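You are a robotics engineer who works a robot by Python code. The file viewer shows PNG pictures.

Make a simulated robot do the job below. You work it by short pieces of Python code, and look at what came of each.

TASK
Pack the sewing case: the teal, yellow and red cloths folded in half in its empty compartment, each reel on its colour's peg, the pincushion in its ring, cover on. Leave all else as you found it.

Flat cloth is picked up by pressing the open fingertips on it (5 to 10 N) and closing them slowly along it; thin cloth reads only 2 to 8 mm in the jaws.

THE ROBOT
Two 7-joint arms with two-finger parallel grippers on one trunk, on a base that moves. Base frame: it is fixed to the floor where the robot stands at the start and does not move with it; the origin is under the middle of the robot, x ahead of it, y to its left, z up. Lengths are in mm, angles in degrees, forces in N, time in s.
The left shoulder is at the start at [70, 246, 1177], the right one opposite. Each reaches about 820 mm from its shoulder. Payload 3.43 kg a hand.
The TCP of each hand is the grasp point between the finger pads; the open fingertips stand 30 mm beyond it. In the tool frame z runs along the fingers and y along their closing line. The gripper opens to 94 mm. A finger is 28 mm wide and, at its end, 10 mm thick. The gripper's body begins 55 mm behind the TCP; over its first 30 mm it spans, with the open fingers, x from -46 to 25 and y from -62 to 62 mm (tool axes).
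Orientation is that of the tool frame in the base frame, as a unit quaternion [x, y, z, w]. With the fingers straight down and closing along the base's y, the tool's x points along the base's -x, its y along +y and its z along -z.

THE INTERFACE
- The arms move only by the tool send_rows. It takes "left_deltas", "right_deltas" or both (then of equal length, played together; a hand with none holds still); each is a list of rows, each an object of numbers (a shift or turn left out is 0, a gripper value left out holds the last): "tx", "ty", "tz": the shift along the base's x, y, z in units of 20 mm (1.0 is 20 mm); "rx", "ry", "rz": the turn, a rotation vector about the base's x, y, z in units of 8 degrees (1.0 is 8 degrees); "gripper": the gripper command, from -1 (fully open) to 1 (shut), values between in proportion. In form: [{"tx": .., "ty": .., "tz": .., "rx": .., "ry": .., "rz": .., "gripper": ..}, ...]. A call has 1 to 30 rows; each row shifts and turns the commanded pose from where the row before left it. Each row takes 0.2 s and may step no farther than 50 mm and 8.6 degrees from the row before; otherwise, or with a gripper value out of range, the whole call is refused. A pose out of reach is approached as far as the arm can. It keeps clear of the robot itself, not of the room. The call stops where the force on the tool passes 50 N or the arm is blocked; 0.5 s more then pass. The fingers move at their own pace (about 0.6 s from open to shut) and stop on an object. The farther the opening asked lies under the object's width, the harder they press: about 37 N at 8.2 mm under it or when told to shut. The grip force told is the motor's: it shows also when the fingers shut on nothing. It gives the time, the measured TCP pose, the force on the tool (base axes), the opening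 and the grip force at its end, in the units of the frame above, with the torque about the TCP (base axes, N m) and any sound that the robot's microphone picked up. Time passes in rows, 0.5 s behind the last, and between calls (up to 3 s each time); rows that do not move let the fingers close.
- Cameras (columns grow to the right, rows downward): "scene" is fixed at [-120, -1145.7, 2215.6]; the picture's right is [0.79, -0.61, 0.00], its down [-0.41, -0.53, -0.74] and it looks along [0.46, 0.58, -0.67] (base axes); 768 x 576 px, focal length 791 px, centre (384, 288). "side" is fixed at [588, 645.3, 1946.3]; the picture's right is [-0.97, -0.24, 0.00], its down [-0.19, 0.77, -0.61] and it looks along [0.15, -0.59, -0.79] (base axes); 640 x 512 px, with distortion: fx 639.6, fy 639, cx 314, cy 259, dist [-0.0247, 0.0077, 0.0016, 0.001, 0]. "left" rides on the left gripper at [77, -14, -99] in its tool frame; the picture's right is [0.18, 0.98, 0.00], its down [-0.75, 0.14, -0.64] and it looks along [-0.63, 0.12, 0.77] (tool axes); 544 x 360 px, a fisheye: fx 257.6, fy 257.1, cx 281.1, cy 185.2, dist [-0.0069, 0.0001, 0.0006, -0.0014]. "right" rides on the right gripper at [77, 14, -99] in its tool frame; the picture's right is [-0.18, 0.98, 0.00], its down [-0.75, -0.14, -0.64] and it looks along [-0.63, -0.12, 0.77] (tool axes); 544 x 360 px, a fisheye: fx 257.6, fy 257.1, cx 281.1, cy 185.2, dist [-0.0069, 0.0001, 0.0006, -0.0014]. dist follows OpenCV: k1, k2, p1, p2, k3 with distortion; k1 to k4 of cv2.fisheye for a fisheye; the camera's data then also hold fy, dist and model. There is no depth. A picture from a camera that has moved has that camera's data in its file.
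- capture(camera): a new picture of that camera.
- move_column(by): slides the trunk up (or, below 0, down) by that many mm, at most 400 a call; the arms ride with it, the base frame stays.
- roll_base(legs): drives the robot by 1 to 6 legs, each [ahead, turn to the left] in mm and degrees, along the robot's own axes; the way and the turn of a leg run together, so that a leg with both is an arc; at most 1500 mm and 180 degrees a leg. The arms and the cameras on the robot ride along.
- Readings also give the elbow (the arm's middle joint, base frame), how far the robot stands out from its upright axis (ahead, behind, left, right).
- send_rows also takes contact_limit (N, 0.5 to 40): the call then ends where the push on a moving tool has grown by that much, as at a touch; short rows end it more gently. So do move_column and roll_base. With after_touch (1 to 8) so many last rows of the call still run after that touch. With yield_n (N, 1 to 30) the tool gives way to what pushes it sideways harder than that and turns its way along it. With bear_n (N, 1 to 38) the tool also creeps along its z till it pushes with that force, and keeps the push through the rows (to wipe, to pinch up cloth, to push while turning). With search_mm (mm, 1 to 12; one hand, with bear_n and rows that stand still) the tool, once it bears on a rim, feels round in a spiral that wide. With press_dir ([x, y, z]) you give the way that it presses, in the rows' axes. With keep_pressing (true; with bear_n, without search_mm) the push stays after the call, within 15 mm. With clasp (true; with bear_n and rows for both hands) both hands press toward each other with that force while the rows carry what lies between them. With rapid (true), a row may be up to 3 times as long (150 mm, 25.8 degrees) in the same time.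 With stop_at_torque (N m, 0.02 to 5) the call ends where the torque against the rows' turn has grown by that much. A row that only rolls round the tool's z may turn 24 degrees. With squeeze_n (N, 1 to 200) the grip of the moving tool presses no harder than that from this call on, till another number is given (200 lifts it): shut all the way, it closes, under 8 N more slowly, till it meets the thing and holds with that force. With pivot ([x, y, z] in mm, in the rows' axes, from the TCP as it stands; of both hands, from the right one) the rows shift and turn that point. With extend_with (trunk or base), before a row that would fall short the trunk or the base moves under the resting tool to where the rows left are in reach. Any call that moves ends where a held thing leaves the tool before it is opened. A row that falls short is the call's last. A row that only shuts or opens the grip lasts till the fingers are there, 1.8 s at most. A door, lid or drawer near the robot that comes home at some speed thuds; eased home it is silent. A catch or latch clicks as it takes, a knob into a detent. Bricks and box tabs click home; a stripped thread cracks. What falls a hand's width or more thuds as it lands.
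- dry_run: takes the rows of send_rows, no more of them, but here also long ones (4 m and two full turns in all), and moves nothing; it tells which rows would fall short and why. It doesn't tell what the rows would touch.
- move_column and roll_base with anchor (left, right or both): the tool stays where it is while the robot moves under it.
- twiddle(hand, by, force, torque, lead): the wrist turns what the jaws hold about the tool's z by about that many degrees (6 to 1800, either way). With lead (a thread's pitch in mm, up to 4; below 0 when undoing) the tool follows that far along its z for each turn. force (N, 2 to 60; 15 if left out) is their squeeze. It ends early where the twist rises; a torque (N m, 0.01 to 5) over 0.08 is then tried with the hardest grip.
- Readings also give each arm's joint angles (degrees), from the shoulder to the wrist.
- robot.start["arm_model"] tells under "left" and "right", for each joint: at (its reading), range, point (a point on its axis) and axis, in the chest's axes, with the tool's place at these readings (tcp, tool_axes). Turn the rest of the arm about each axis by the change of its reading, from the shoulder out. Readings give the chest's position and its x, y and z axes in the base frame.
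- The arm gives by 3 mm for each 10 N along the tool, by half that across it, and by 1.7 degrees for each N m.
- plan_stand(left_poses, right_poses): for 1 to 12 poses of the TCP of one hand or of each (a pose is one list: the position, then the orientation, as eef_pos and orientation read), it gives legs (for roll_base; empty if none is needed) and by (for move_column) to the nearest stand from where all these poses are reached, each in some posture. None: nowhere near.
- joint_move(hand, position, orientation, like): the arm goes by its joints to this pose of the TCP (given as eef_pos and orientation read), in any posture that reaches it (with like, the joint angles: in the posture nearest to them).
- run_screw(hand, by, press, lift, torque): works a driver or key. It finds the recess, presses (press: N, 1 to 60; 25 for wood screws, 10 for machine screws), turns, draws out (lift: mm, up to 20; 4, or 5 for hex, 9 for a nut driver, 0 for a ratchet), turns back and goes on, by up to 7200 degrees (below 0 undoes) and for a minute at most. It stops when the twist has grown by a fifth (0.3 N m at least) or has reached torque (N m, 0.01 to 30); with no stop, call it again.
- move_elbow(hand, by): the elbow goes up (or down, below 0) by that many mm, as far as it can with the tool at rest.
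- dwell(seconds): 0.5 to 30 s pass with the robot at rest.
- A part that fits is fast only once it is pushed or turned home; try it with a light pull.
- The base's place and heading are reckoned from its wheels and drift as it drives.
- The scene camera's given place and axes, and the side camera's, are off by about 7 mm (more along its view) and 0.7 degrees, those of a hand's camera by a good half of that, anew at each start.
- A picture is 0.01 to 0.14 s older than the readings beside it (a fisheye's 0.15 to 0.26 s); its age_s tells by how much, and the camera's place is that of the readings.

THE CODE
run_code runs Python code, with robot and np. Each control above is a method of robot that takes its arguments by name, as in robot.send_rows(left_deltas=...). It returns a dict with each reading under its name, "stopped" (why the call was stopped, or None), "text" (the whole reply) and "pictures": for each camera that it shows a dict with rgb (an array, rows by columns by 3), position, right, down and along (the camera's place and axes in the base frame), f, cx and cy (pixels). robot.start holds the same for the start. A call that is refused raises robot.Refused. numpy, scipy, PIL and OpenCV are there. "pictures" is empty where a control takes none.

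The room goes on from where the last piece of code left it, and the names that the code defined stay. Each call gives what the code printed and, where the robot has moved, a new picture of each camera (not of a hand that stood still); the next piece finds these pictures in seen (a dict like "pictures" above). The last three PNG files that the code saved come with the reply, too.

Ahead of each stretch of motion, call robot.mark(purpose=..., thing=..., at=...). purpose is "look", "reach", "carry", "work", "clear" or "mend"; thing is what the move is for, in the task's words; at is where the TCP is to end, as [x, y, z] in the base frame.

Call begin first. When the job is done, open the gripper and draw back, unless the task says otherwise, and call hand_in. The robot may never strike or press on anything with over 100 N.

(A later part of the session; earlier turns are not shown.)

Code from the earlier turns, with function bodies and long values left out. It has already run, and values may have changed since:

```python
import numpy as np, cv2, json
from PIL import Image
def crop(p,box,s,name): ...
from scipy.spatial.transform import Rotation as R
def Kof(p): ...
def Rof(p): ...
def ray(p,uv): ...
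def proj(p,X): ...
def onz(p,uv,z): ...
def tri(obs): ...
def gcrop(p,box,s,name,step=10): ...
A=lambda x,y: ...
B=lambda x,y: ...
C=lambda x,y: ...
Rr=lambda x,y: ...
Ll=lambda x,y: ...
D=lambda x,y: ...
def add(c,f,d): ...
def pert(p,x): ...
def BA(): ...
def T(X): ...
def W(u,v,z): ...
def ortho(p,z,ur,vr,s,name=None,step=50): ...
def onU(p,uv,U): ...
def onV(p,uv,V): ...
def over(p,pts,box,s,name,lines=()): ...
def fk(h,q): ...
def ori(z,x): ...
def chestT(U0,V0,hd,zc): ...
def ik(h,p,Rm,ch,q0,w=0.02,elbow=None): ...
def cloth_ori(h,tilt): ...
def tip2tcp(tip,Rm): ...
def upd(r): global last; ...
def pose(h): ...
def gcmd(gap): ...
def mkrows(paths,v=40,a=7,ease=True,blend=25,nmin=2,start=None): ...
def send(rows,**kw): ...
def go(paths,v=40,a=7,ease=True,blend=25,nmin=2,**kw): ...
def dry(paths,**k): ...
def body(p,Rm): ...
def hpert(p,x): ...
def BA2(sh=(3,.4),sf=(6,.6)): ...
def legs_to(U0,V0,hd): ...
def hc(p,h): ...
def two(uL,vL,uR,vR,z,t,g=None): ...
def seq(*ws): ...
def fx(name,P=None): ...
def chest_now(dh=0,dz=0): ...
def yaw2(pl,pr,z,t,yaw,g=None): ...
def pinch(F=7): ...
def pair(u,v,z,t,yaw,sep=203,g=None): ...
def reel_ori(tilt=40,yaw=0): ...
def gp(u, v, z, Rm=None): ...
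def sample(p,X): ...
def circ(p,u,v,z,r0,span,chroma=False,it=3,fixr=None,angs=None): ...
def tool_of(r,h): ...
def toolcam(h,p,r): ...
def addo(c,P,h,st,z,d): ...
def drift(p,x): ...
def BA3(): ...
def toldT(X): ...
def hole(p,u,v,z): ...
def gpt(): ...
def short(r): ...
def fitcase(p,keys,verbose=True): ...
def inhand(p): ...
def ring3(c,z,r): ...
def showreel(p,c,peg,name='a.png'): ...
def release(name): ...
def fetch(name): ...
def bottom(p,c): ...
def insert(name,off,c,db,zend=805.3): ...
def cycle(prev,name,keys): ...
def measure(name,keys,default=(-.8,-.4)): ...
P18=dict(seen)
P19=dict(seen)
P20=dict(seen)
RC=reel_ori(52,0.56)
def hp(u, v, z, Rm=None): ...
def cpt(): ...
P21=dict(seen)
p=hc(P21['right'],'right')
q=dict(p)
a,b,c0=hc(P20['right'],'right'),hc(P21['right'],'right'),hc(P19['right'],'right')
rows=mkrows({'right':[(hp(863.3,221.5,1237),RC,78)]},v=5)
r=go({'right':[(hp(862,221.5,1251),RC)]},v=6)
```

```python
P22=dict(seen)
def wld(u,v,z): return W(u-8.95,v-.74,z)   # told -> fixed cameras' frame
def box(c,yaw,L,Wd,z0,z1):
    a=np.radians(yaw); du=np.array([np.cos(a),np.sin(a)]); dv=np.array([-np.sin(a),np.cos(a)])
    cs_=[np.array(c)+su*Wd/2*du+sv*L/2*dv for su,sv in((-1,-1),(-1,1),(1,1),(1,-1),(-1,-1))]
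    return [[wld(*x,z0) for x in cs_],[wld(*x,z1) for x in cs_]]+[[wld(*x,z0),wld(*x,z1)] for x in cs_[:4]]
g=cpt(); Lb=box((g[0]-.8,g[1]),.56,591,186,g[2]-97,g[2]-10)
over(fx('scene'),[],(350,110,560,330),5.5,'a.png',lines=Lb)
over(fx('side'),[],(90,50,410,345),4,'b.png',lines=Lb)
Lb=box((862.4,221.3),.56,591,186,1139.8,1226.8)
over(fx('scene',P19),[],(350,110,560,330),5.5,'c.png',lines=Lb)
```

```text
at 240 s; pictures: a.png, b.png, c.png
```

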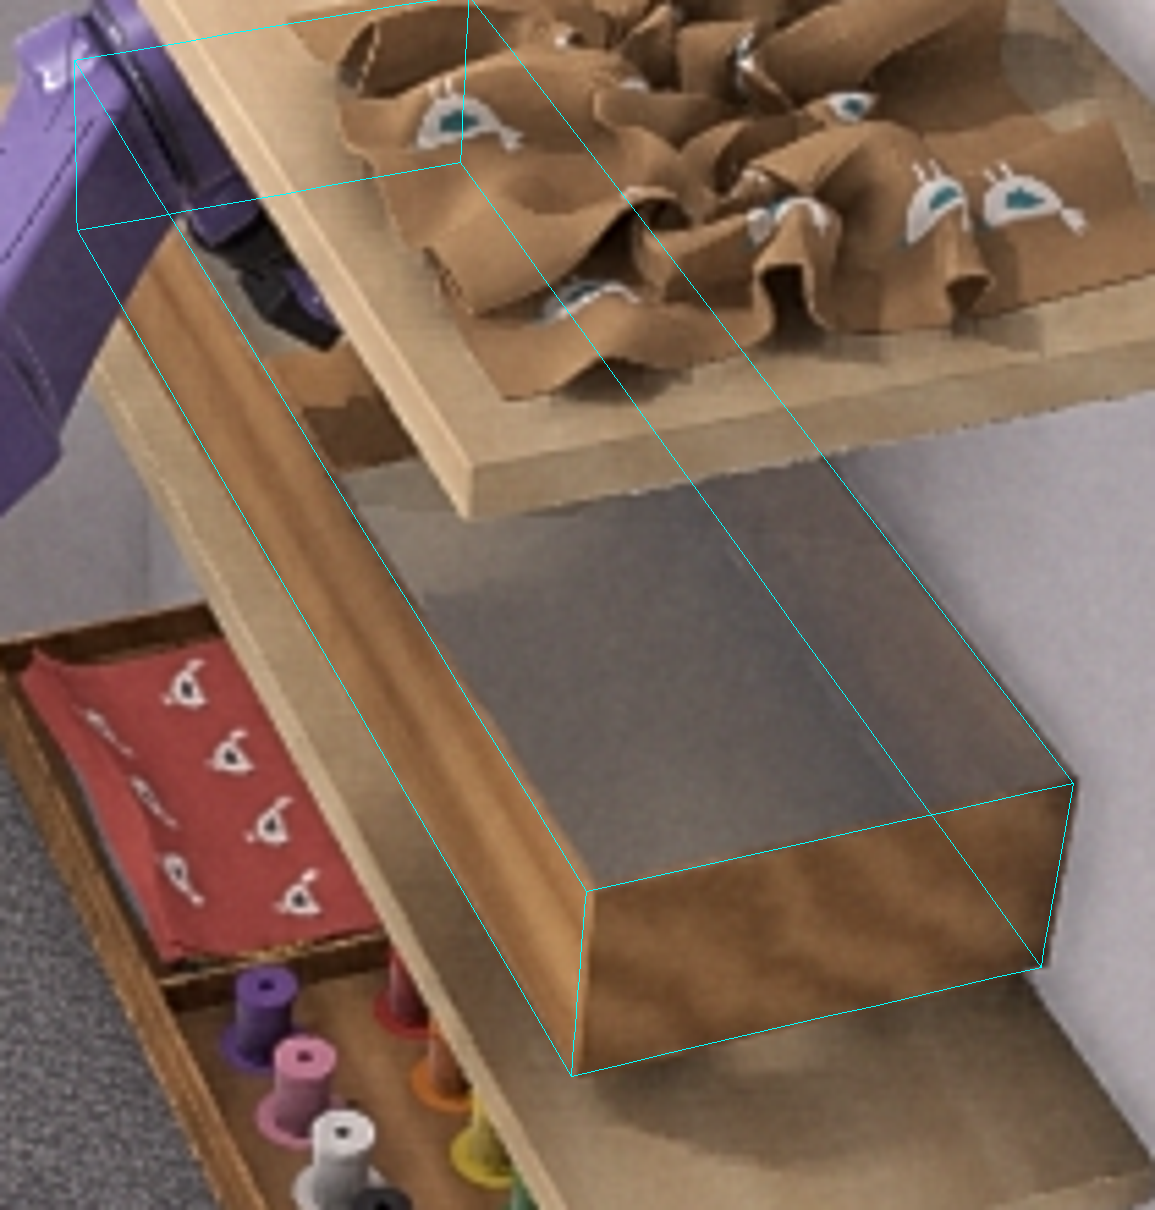

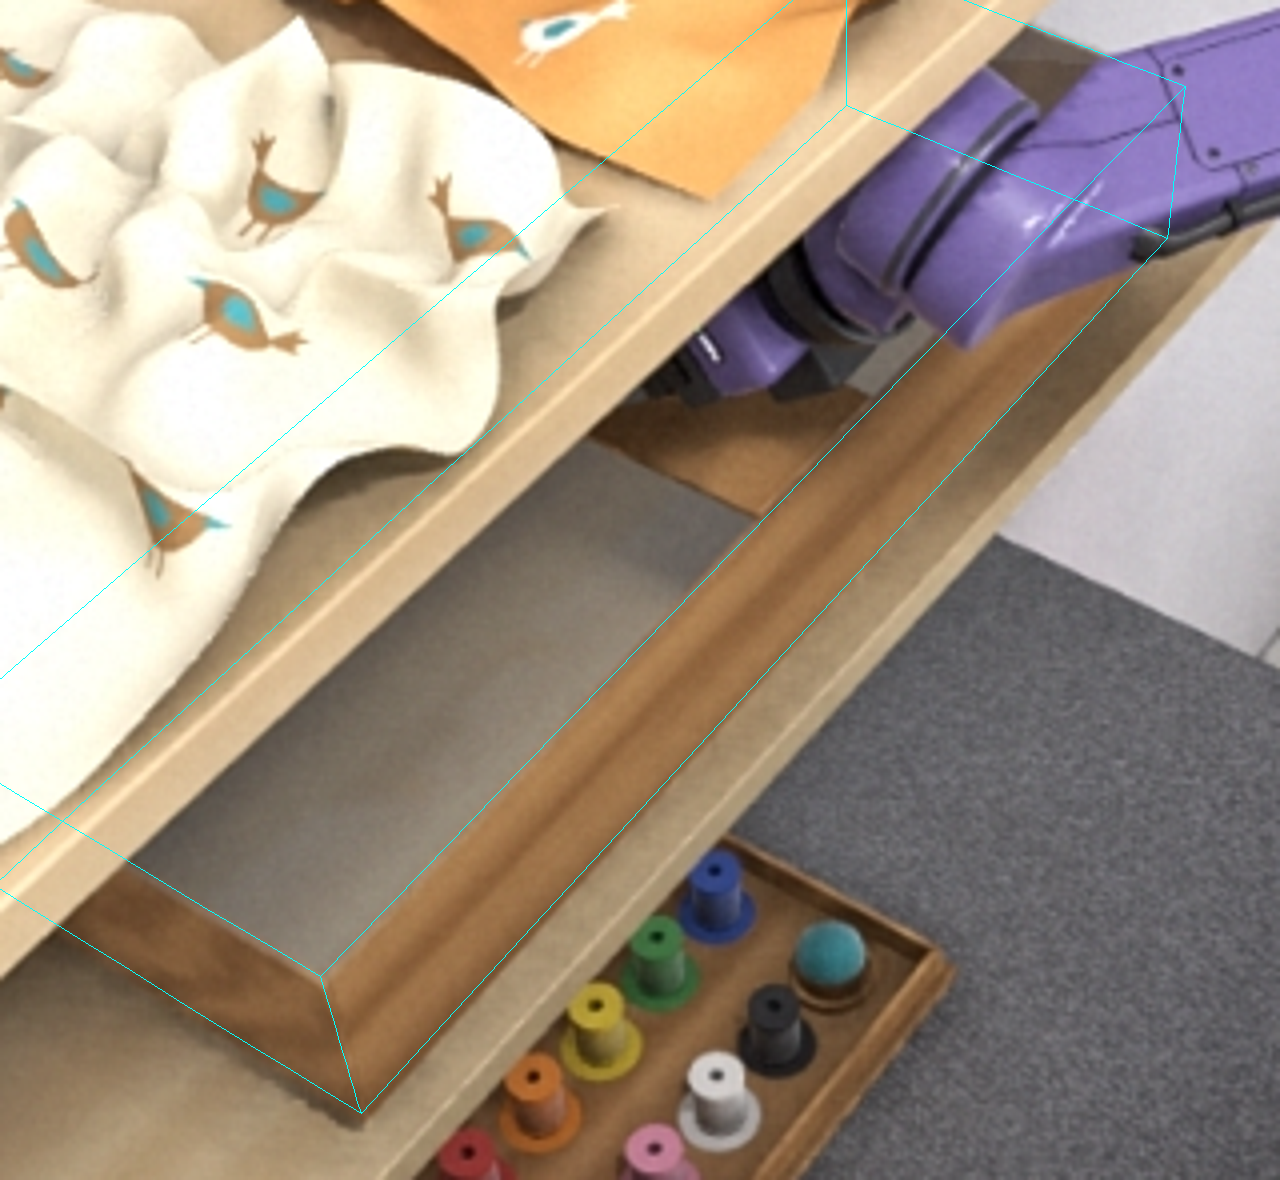

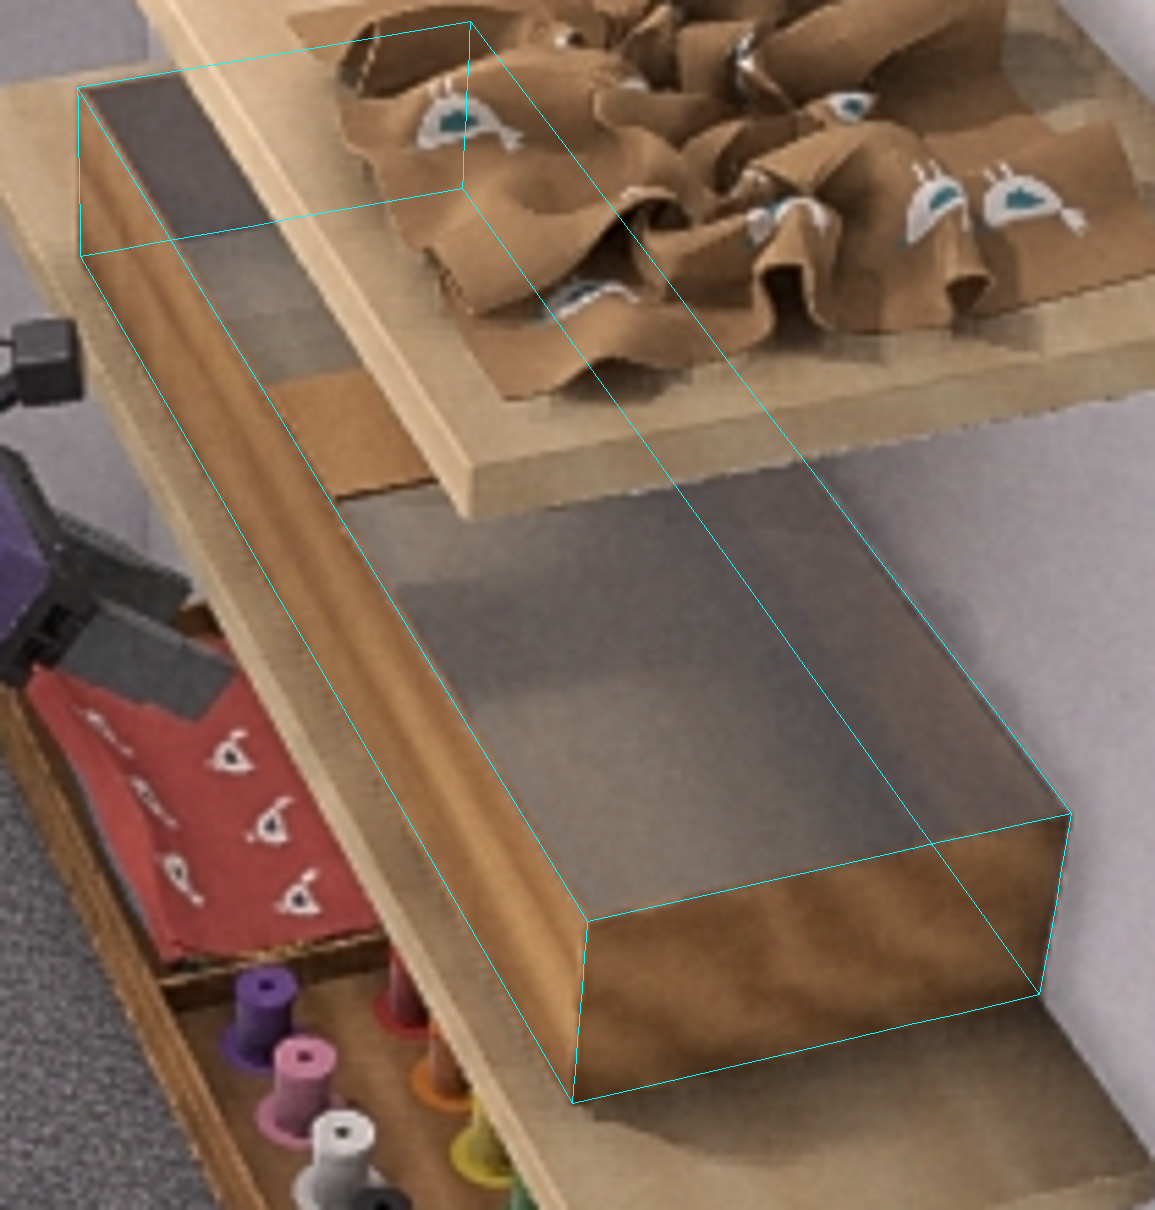

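```python
Lc=box((848.7,407.3),.9,581,175.5,767,788.5)
over(fx('scene'),[],(335,210,495,385),7,'a.png',lines=Lc[1:2])
ortho(fx('side'),788.5,(730,950),(90,720),2.2,'b.png',step=20)
ortho(hc(P18['right'],'right'),788.5,(750,960),(95,330),5,'c.png',step=10);
```

```text
at 240 s; pictures: a.png, b.png, c.png
```

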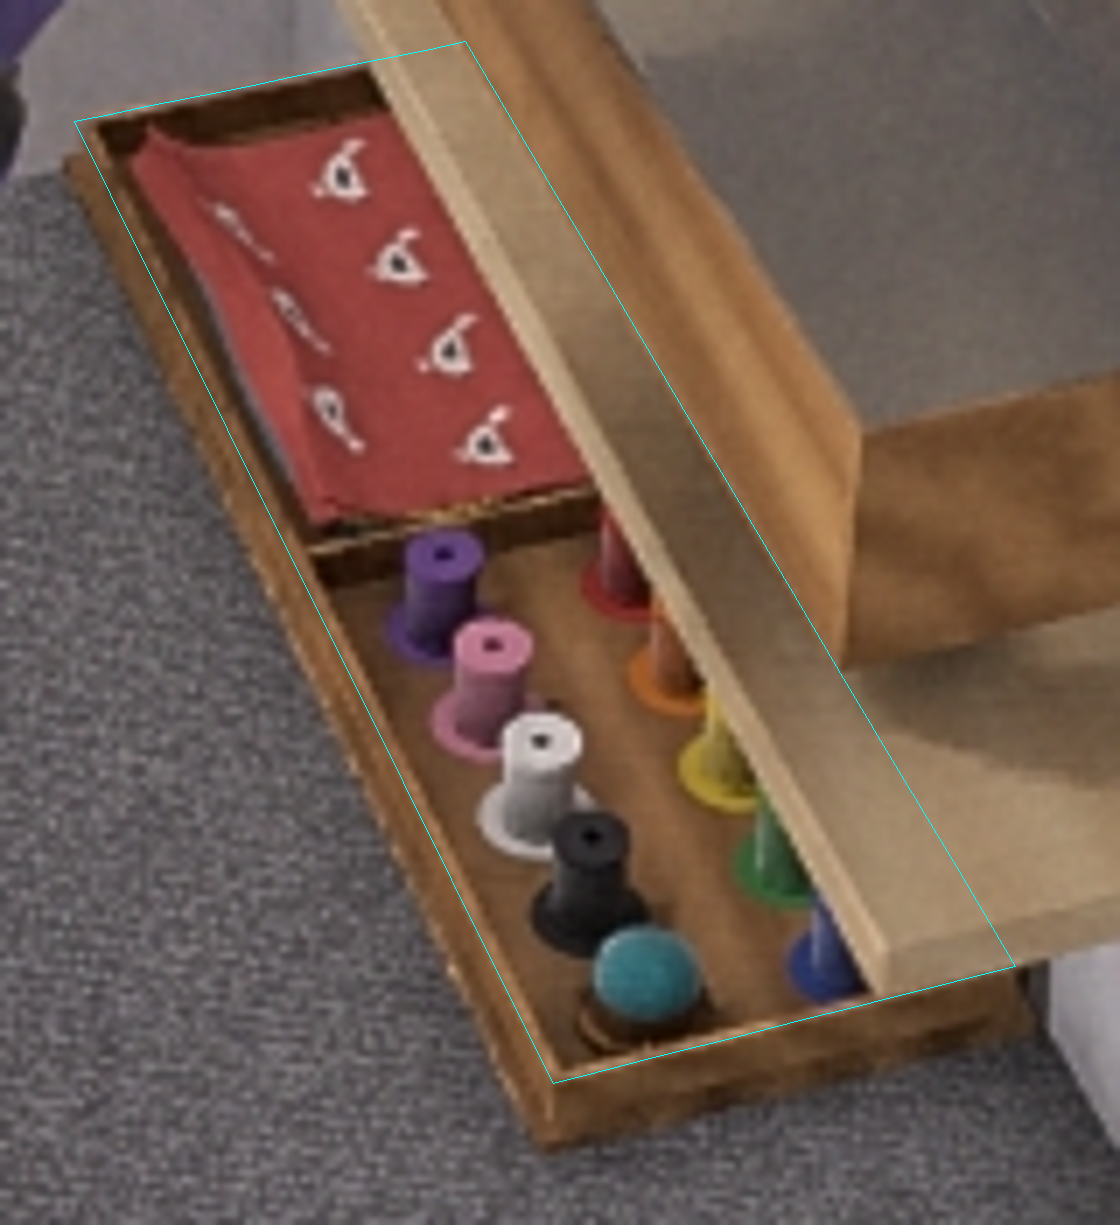

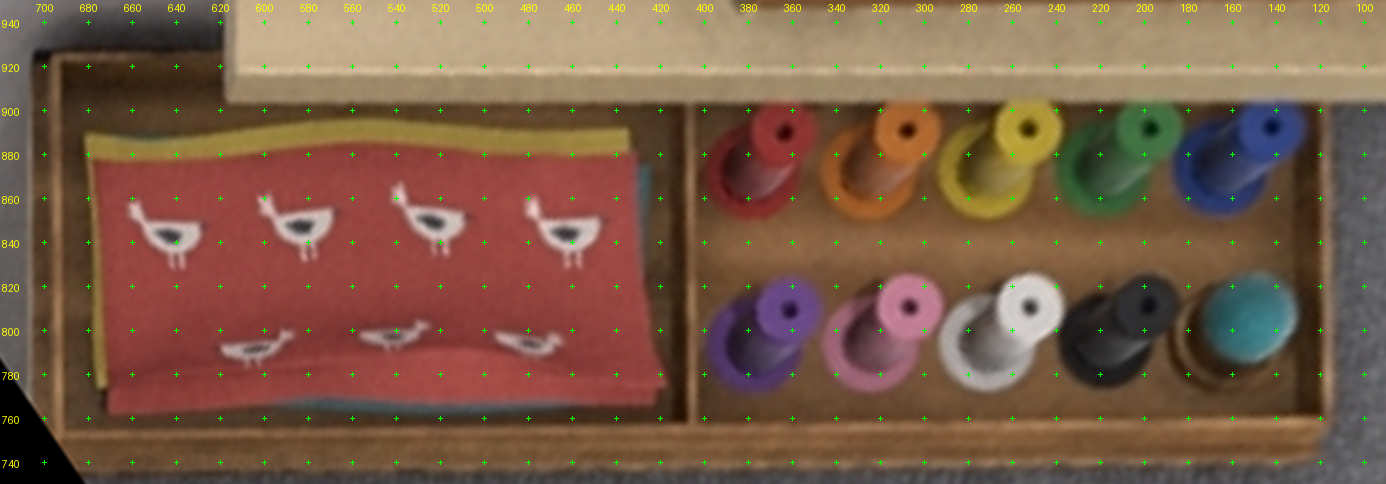

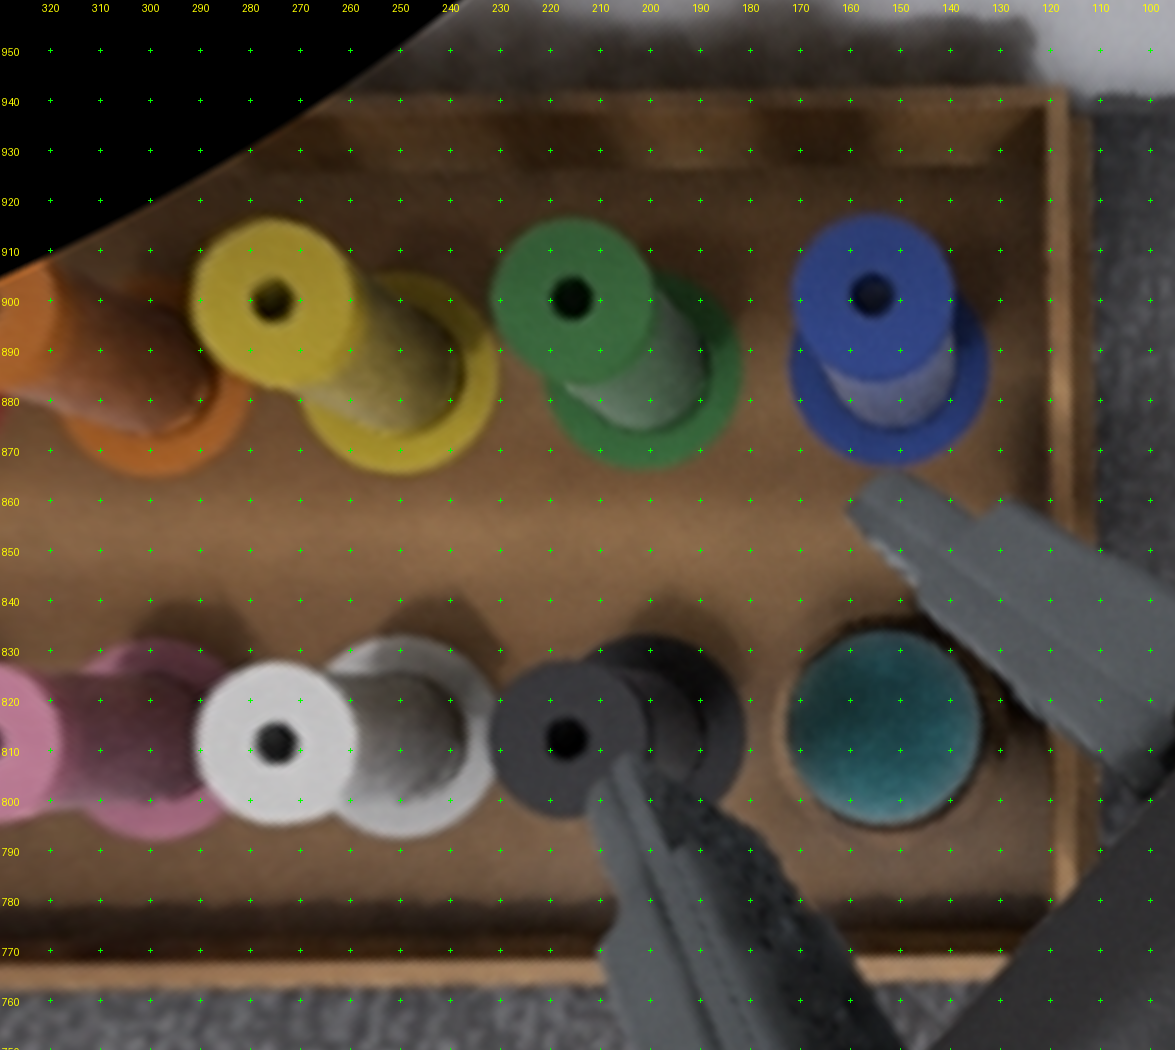

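```python
RD=reel_ori(52,0.62)
p1={'right':[(hp(790,250,1252),RC),(hp(636,390,1252),RC)]}
p2={'right':[(hp(634,402,1020),RC),(hp(665,406,940),RD),(hp(735,406.7,914),RD),(hp(851,406.7,913,RD),RD)]}
rows=mkrows(p1,v=25,blend=30); t=robot.dry_run(**rows)['text']; print(t); assert 'every row' in t
robot.mark(purpose='carry',thing='cover',at=hp(851,406.7,864,RD).tolist())
r=send(rows); print(cpt()); assert not r['stopped'] and cpt()[0]<642
rows=mkrows(p2,v=28,blend=30); t=robot.dry_run(**rows)['text']; print(t); assert 'every row' in t
r=send(rows); print(cpt())
```

```text
every row is in reach
t 243.0 stopped: None
  left tcp [ 684.   815.2 1104. ] tip [ 701.1  815.3 1079.4] F [-0.1  1.   1.5] M [-0.14, 0.06, -0.13] gap 13.3 0.1 q [96, 71, 86, 94, -77, -67, -59] el [ 240.  847. 1252.]
  right tcp [ 621.5  390.  1282. ] tip [ 645.2  390.2 1263.7] F [ 1.  -0.9 -8.1] M [0.03, 0.04, 0.1] gap 69.8 36.9 q [152, 15, 65, 114, -62, -90, -50] el [ 437.   67. 1489.]
  base [260.7, 234.5, -7.6] chest z 1240.6 ["right joints allow a turn about the tool's z of: [230.0, -150.0]"]
[ 636.7  390.1 1252.6]
every row is in reach
t 247.5 stopped: None
  left tcp [ 684.1  815.3 1103.9] tip [ 701.3  815.4 1079.3] F [-0.2  1.   1.7] M [-0.14, 0.06, -0.11] gap 13.3 0.1 q [96, 71, 86, 94, -77, -67, -59] el [ 240.  847. 1251.]
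  right tcp [835.1 406.  941.2] tip [858.7 406.3 922.7] F [ 0.3 -0.5 -7.7] M [-0.02, 0.0, 0.04] gap 69.8 36.5 q [104, -7, 32, 71, -107, -54, -46] el [ 552.  191. 1283.]
  base [260.7, 234.5, -7.6] chest z 1239.8 ["right joints allow a turn about the tool's z of: [260.0, -130.0]"]
[850.1 406.2 911.7]
at 247 s; pictures: scene, right, side
```

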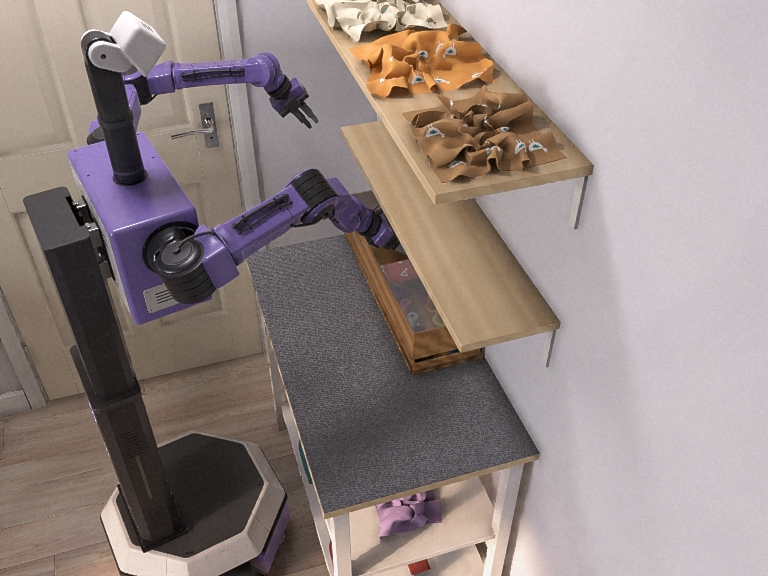

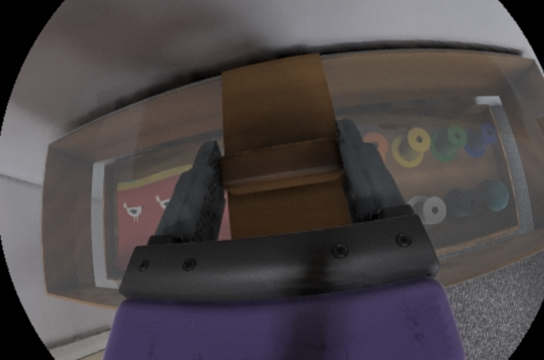

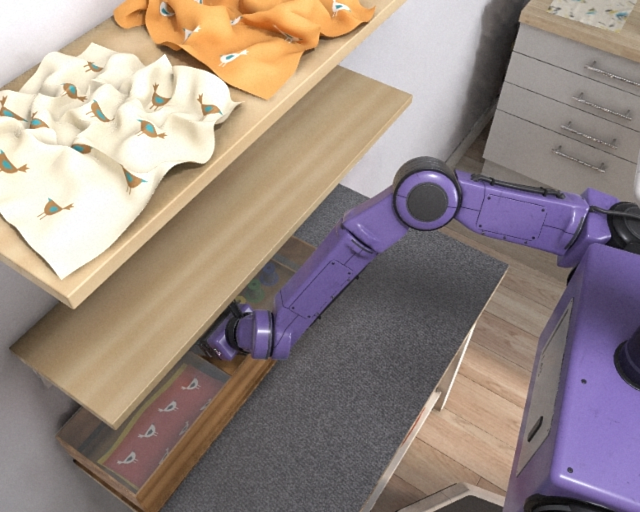

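```python
P23=dict(seen); p=hc(P23['right'],'right'); g=cpt(); print(np.degrees(T(R.from_matrix(pose('right')[1]@RD.T).as_rotvec())).round(2).tolist(),T(p['position']))
def boost(p,lo=45,hi=135):
    q=dict(p); q['rgb']=np.clip((p['rgb'].astype(float)-lo)/(hi-lo)*255,0,255).astype(np.uint8); return q
def avgcap(cam,n=6):
    ps=[robot.capture(camera=cam)['pictures'][cam] for _ in range(n)]; q=dict(ps[0]); q['rgb']=np.mean([x['rgb'] for x in ps],0).round().astype(np.uint8); return q
pa=hc(avgcap('right'),'right')
ortho(boost(pa),g[2]-97,(740,960),(80,730),2.15,'a.png',step=20); ortho(boost(pa),789,(740,960),(80,730),2.15,'b.png',step=20)
Image.fromarray(np.vstack([np.array(Image.open('a.png')),np.array(Image.open('b.png'))])).save('a.png')
Lb=box((g[0]-.8,g[1]),.62,591,186,g[2]-97,g[2]-10); Lc=box((850.2,406.7),.62,581,176,767,789)
over(fx('scene',{'scene':avgcap('scene')}),[],(385,300,500,385),11,'b.png',lines=Lb+Lc[1:2])
over(fx('side',{'side':avgcap('side')}),[],(45,410,185,512),9,'c.png',lines=Lb+Lc[1:2])
```

```text
[-0.06, 0.11, 0.06] [ 805.5  388.9 1068.8]
at 247 s; pictures: a.png, b.png, c.png
```

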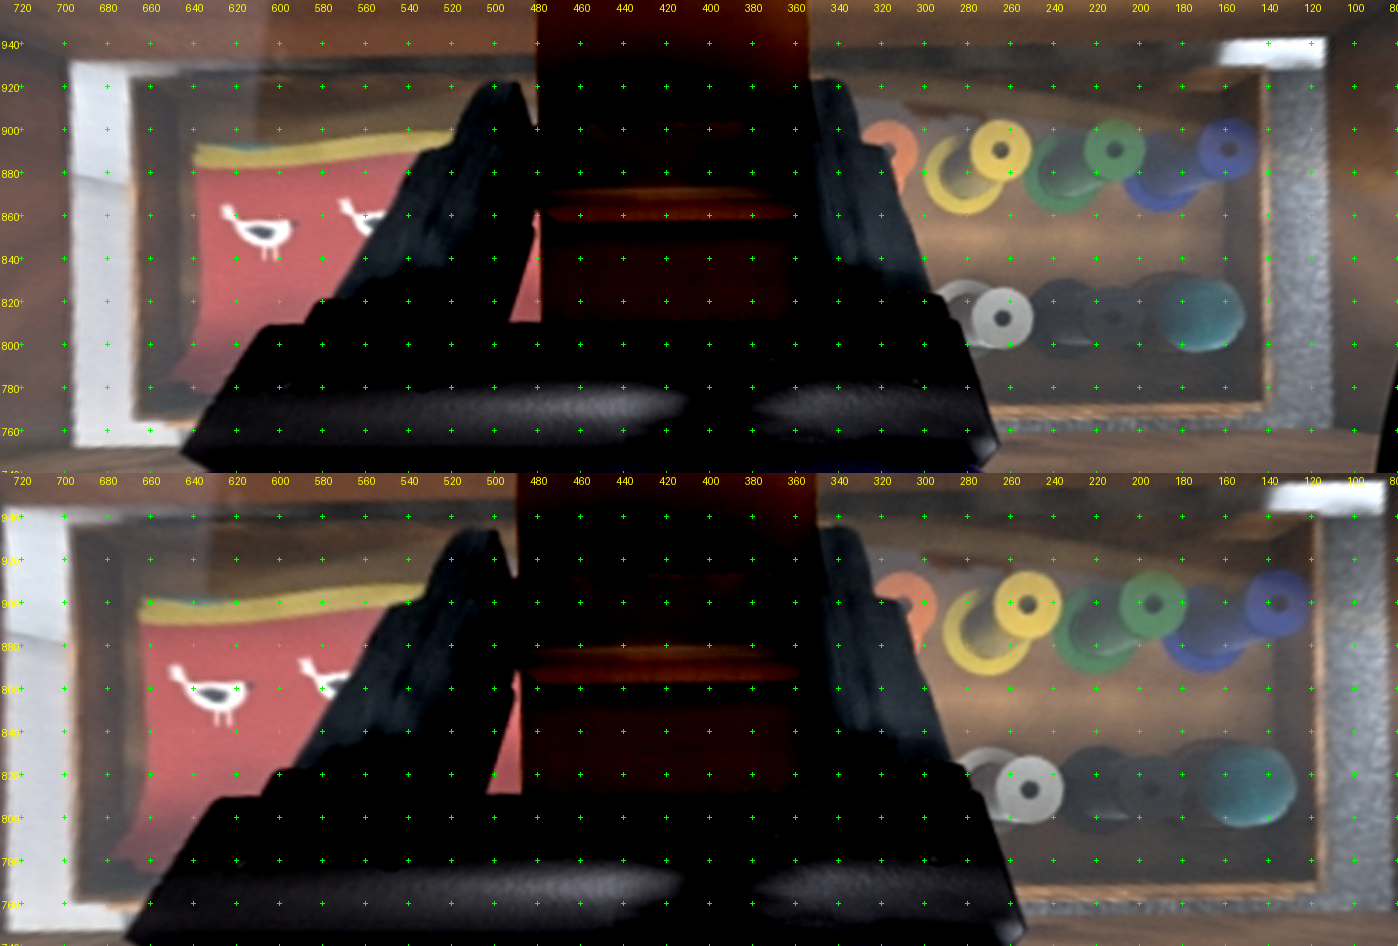

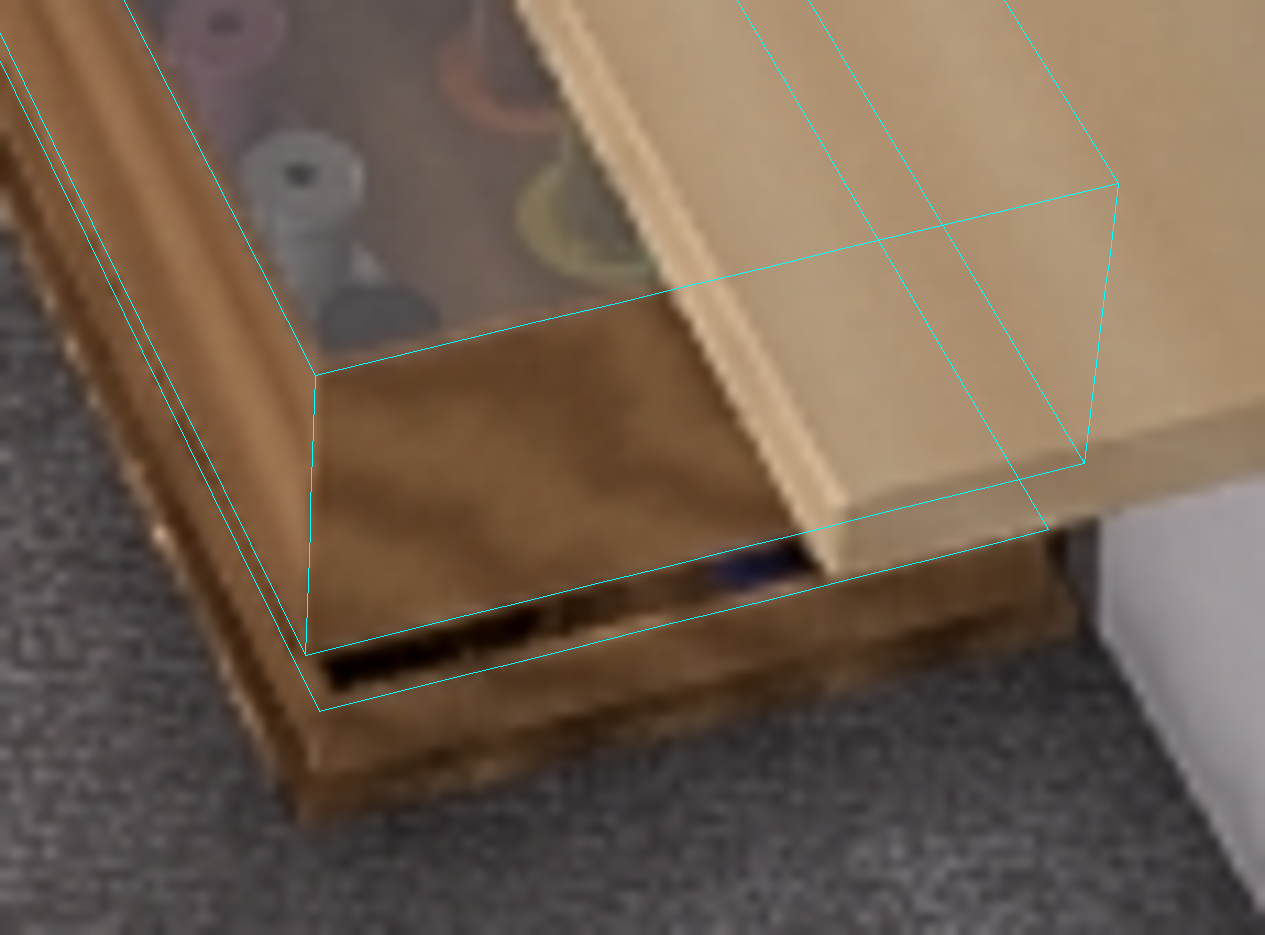

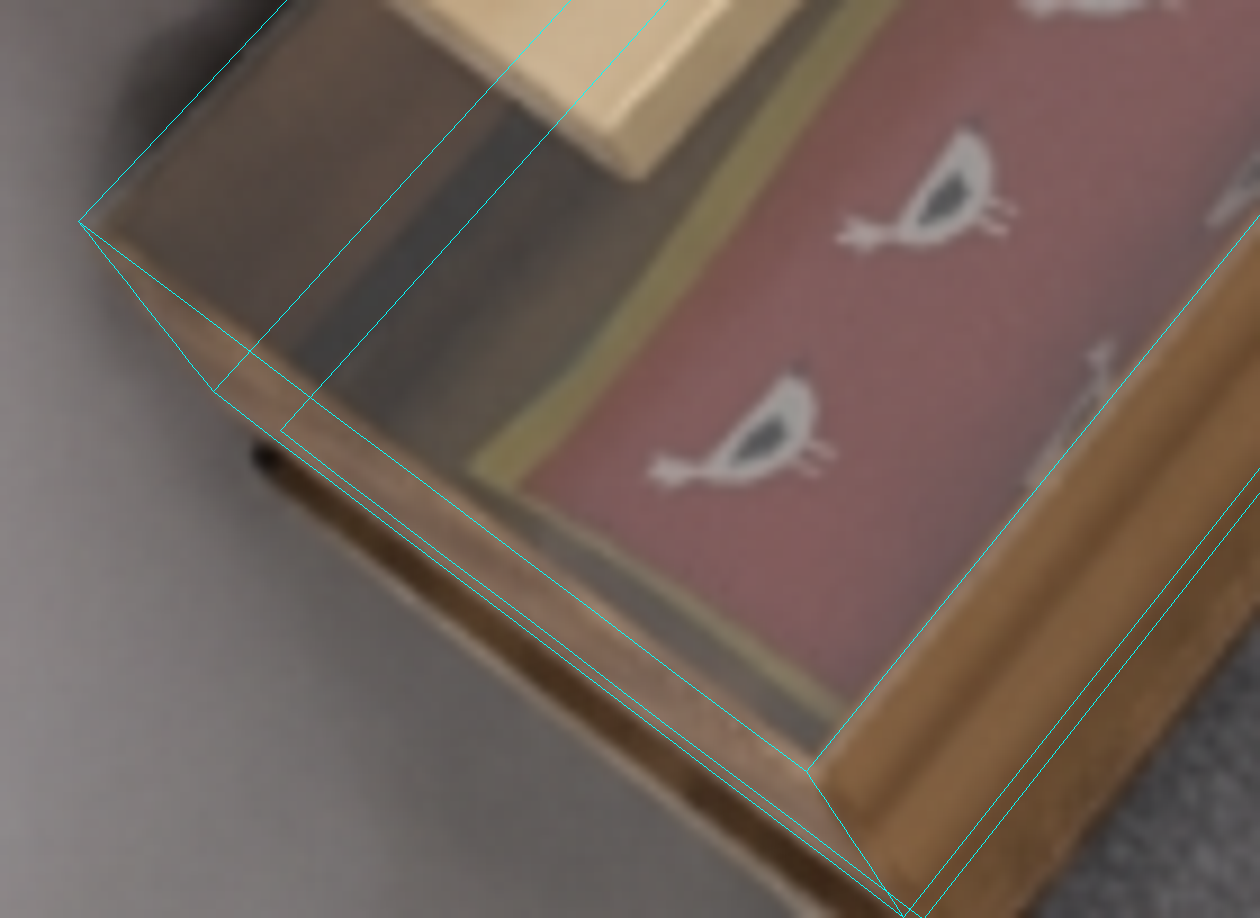

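```python
RD=reel_ori(52,0.3)
r=go({'right':[(hp(851.8,408.2,890,RD),RD)]},v=8); g=cpt(); print(g,np.degrees(T(R.from_matrix(pose('right')[1]@RD.T).as_rotvec())).round(2).tolist())
pa=hc(avgcap('right'),'right')
def ends(pa,z,name):
    ortho(boost(pa),z,(745,955),(640,720),6,'a.png',step=10); ortho(boost(pa),z,(745,955),(95,175),6,'b.png',step=10)
    Image.fromarray(np.hstack([np.array(Image.open('a.png')),np.array(Image.open('b.png'))])).save(name)
ends(pa,g[2]-97,'c.png'); ends(pa,789,'a.png')
```

```text
t 248.8 stopped: None
  left tcp [ 684.2  815.3 1103.7] tip [ 701.4  815.4 1079.1] F [-0.1  0.9  1.7] M [-0.13, 0.07, -0.12] gap 13.3 0.1 q [96, 71, 86, 94, -77, -67, -59] el [ 240.  847. 1253.]
  right tcp [837.4 408.4 920.2] tip [861.  408.5 901.6] F [ 0.7 -0.6 -7.7] M [-0.01, 0.06, 0.07] gap 69.8 37.6 q [99, -7, 33, 66, -108, -54, -46] el [ 553.  195. 1262.]
  base [260.7, 234.5, -7.6] chest z 1241.8 ["right joints allow a turn about the tool's z of: [260.0, -130.0]"]
[852.3 408.5 890.6] [0.0, 0.33, -0.1]
at 249 s; pictures: scene, right, side, c.png, b.png, a.png
```

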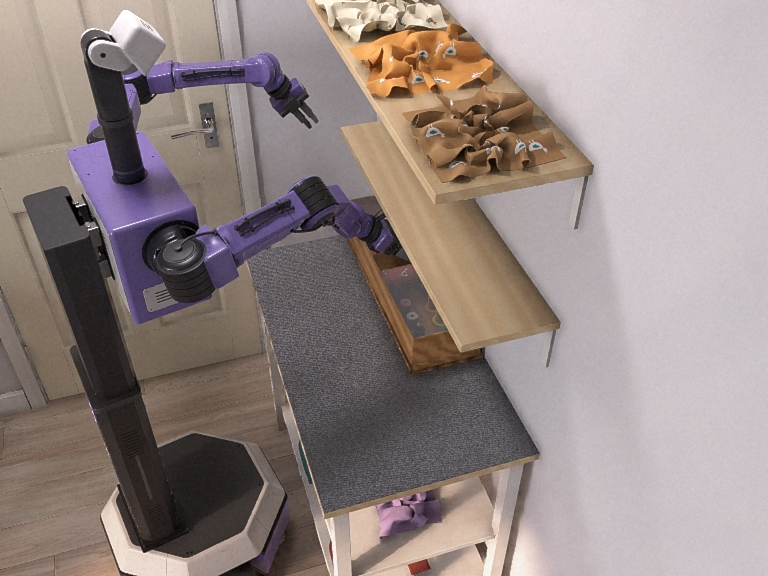

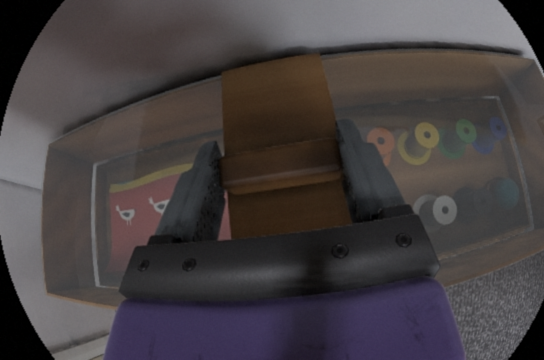

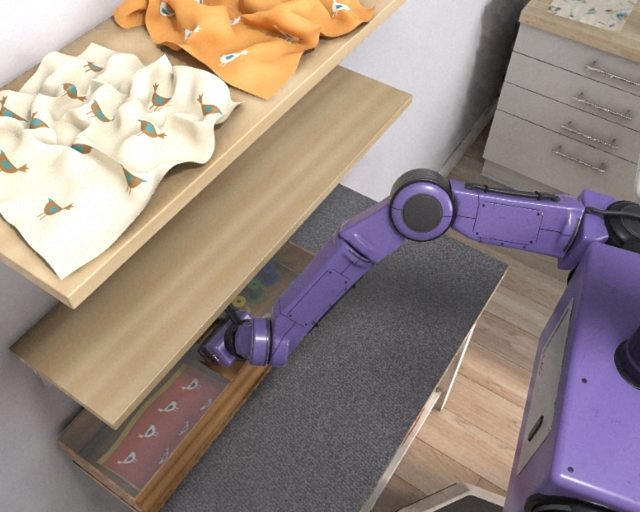

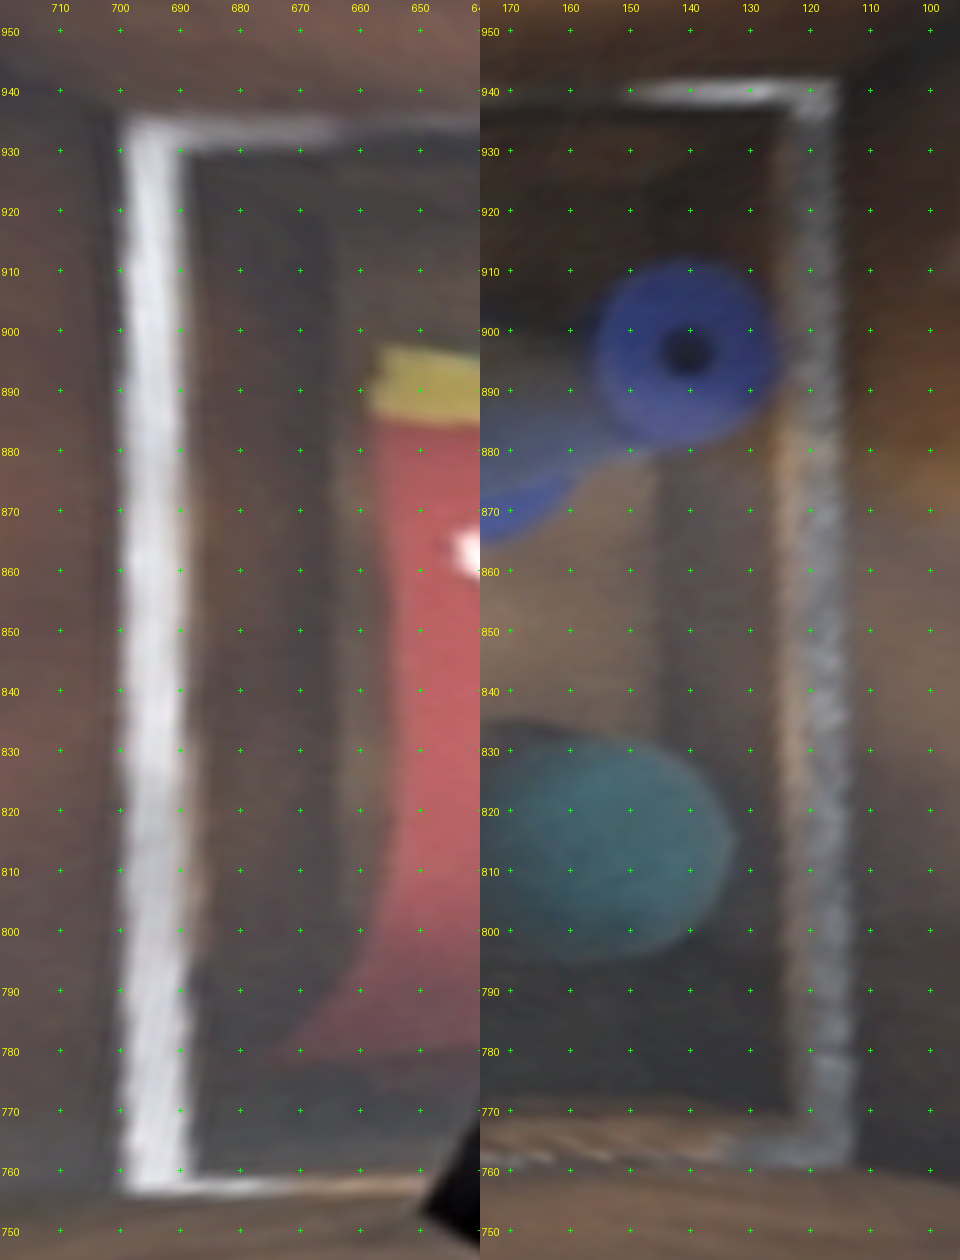

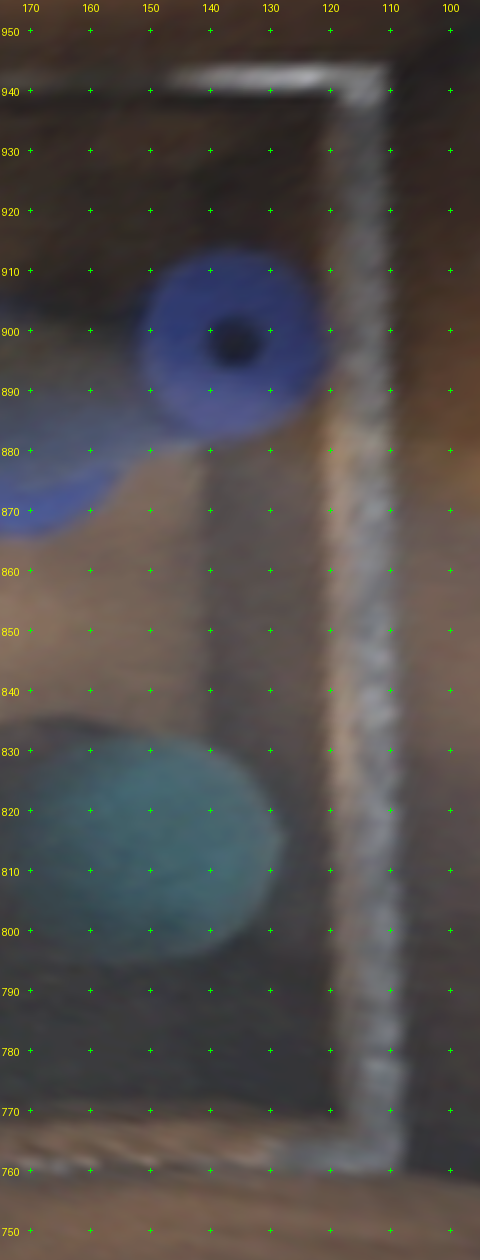

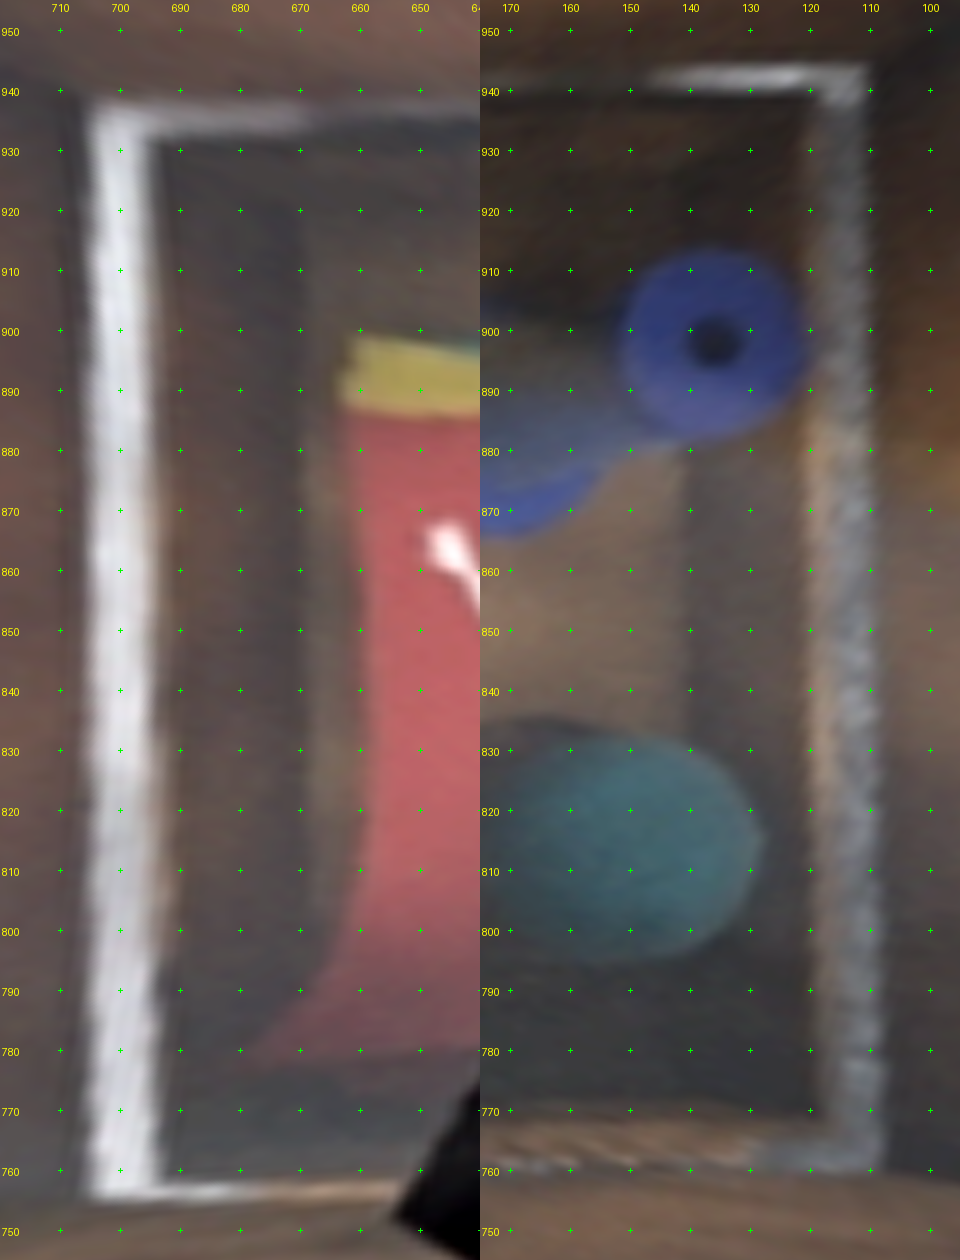

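```python
g=cpt(); Rn=pose('right')[1]
r=go({'right':[(hp(g[0]-.4,g[1]-1.1,g[2]-2.5,Rn),Rn),(hp(g[0]-.4,g[1]-1.1,861.5,Rn),Rn)]},v=3,blend=0,contact_limit=6); print(cpt())
```

```text
t 251.9 stopped: stopped in row 12 (right hand): the force on the tool changed by as much as was asked; the commanded pose now lies on the row's line, as far along as the tool got
  left tcp [ 683.8  815.2 1104. ] tip [ 700.9  815.2 1079.4] F [-0.   1.2  1.7] M [-0.16, 0.09, -0.14] gap 13.3 0.0 q [96, 71, 86, 94, -77, -67, -59] el [ 240.  847. 1253.]
  right tcp [836.2 407.9 895.1] tip [859.8 408.1 876.6] F [ 0.8 -0.7 -5.4] M [0.0, -0.04, 0.14] gap 69.8 37.1 q [95, -9, 31, 63, -110, -52, -44] el [ 551.  202. 1242.]
  base [260.7, 234.5, -7.6] chest z 1241.7 ["right joints allow a turn about the tool's z of: [250.0, -130.0]", "stopped in row 12 (right hand): the force on the tool changed by as much as was asked; the commanded pose now lies on the row's line, as far along as the tool got"]
[851.2 408.1 865.6]
at 252 s; pictures: scene, right, side
```

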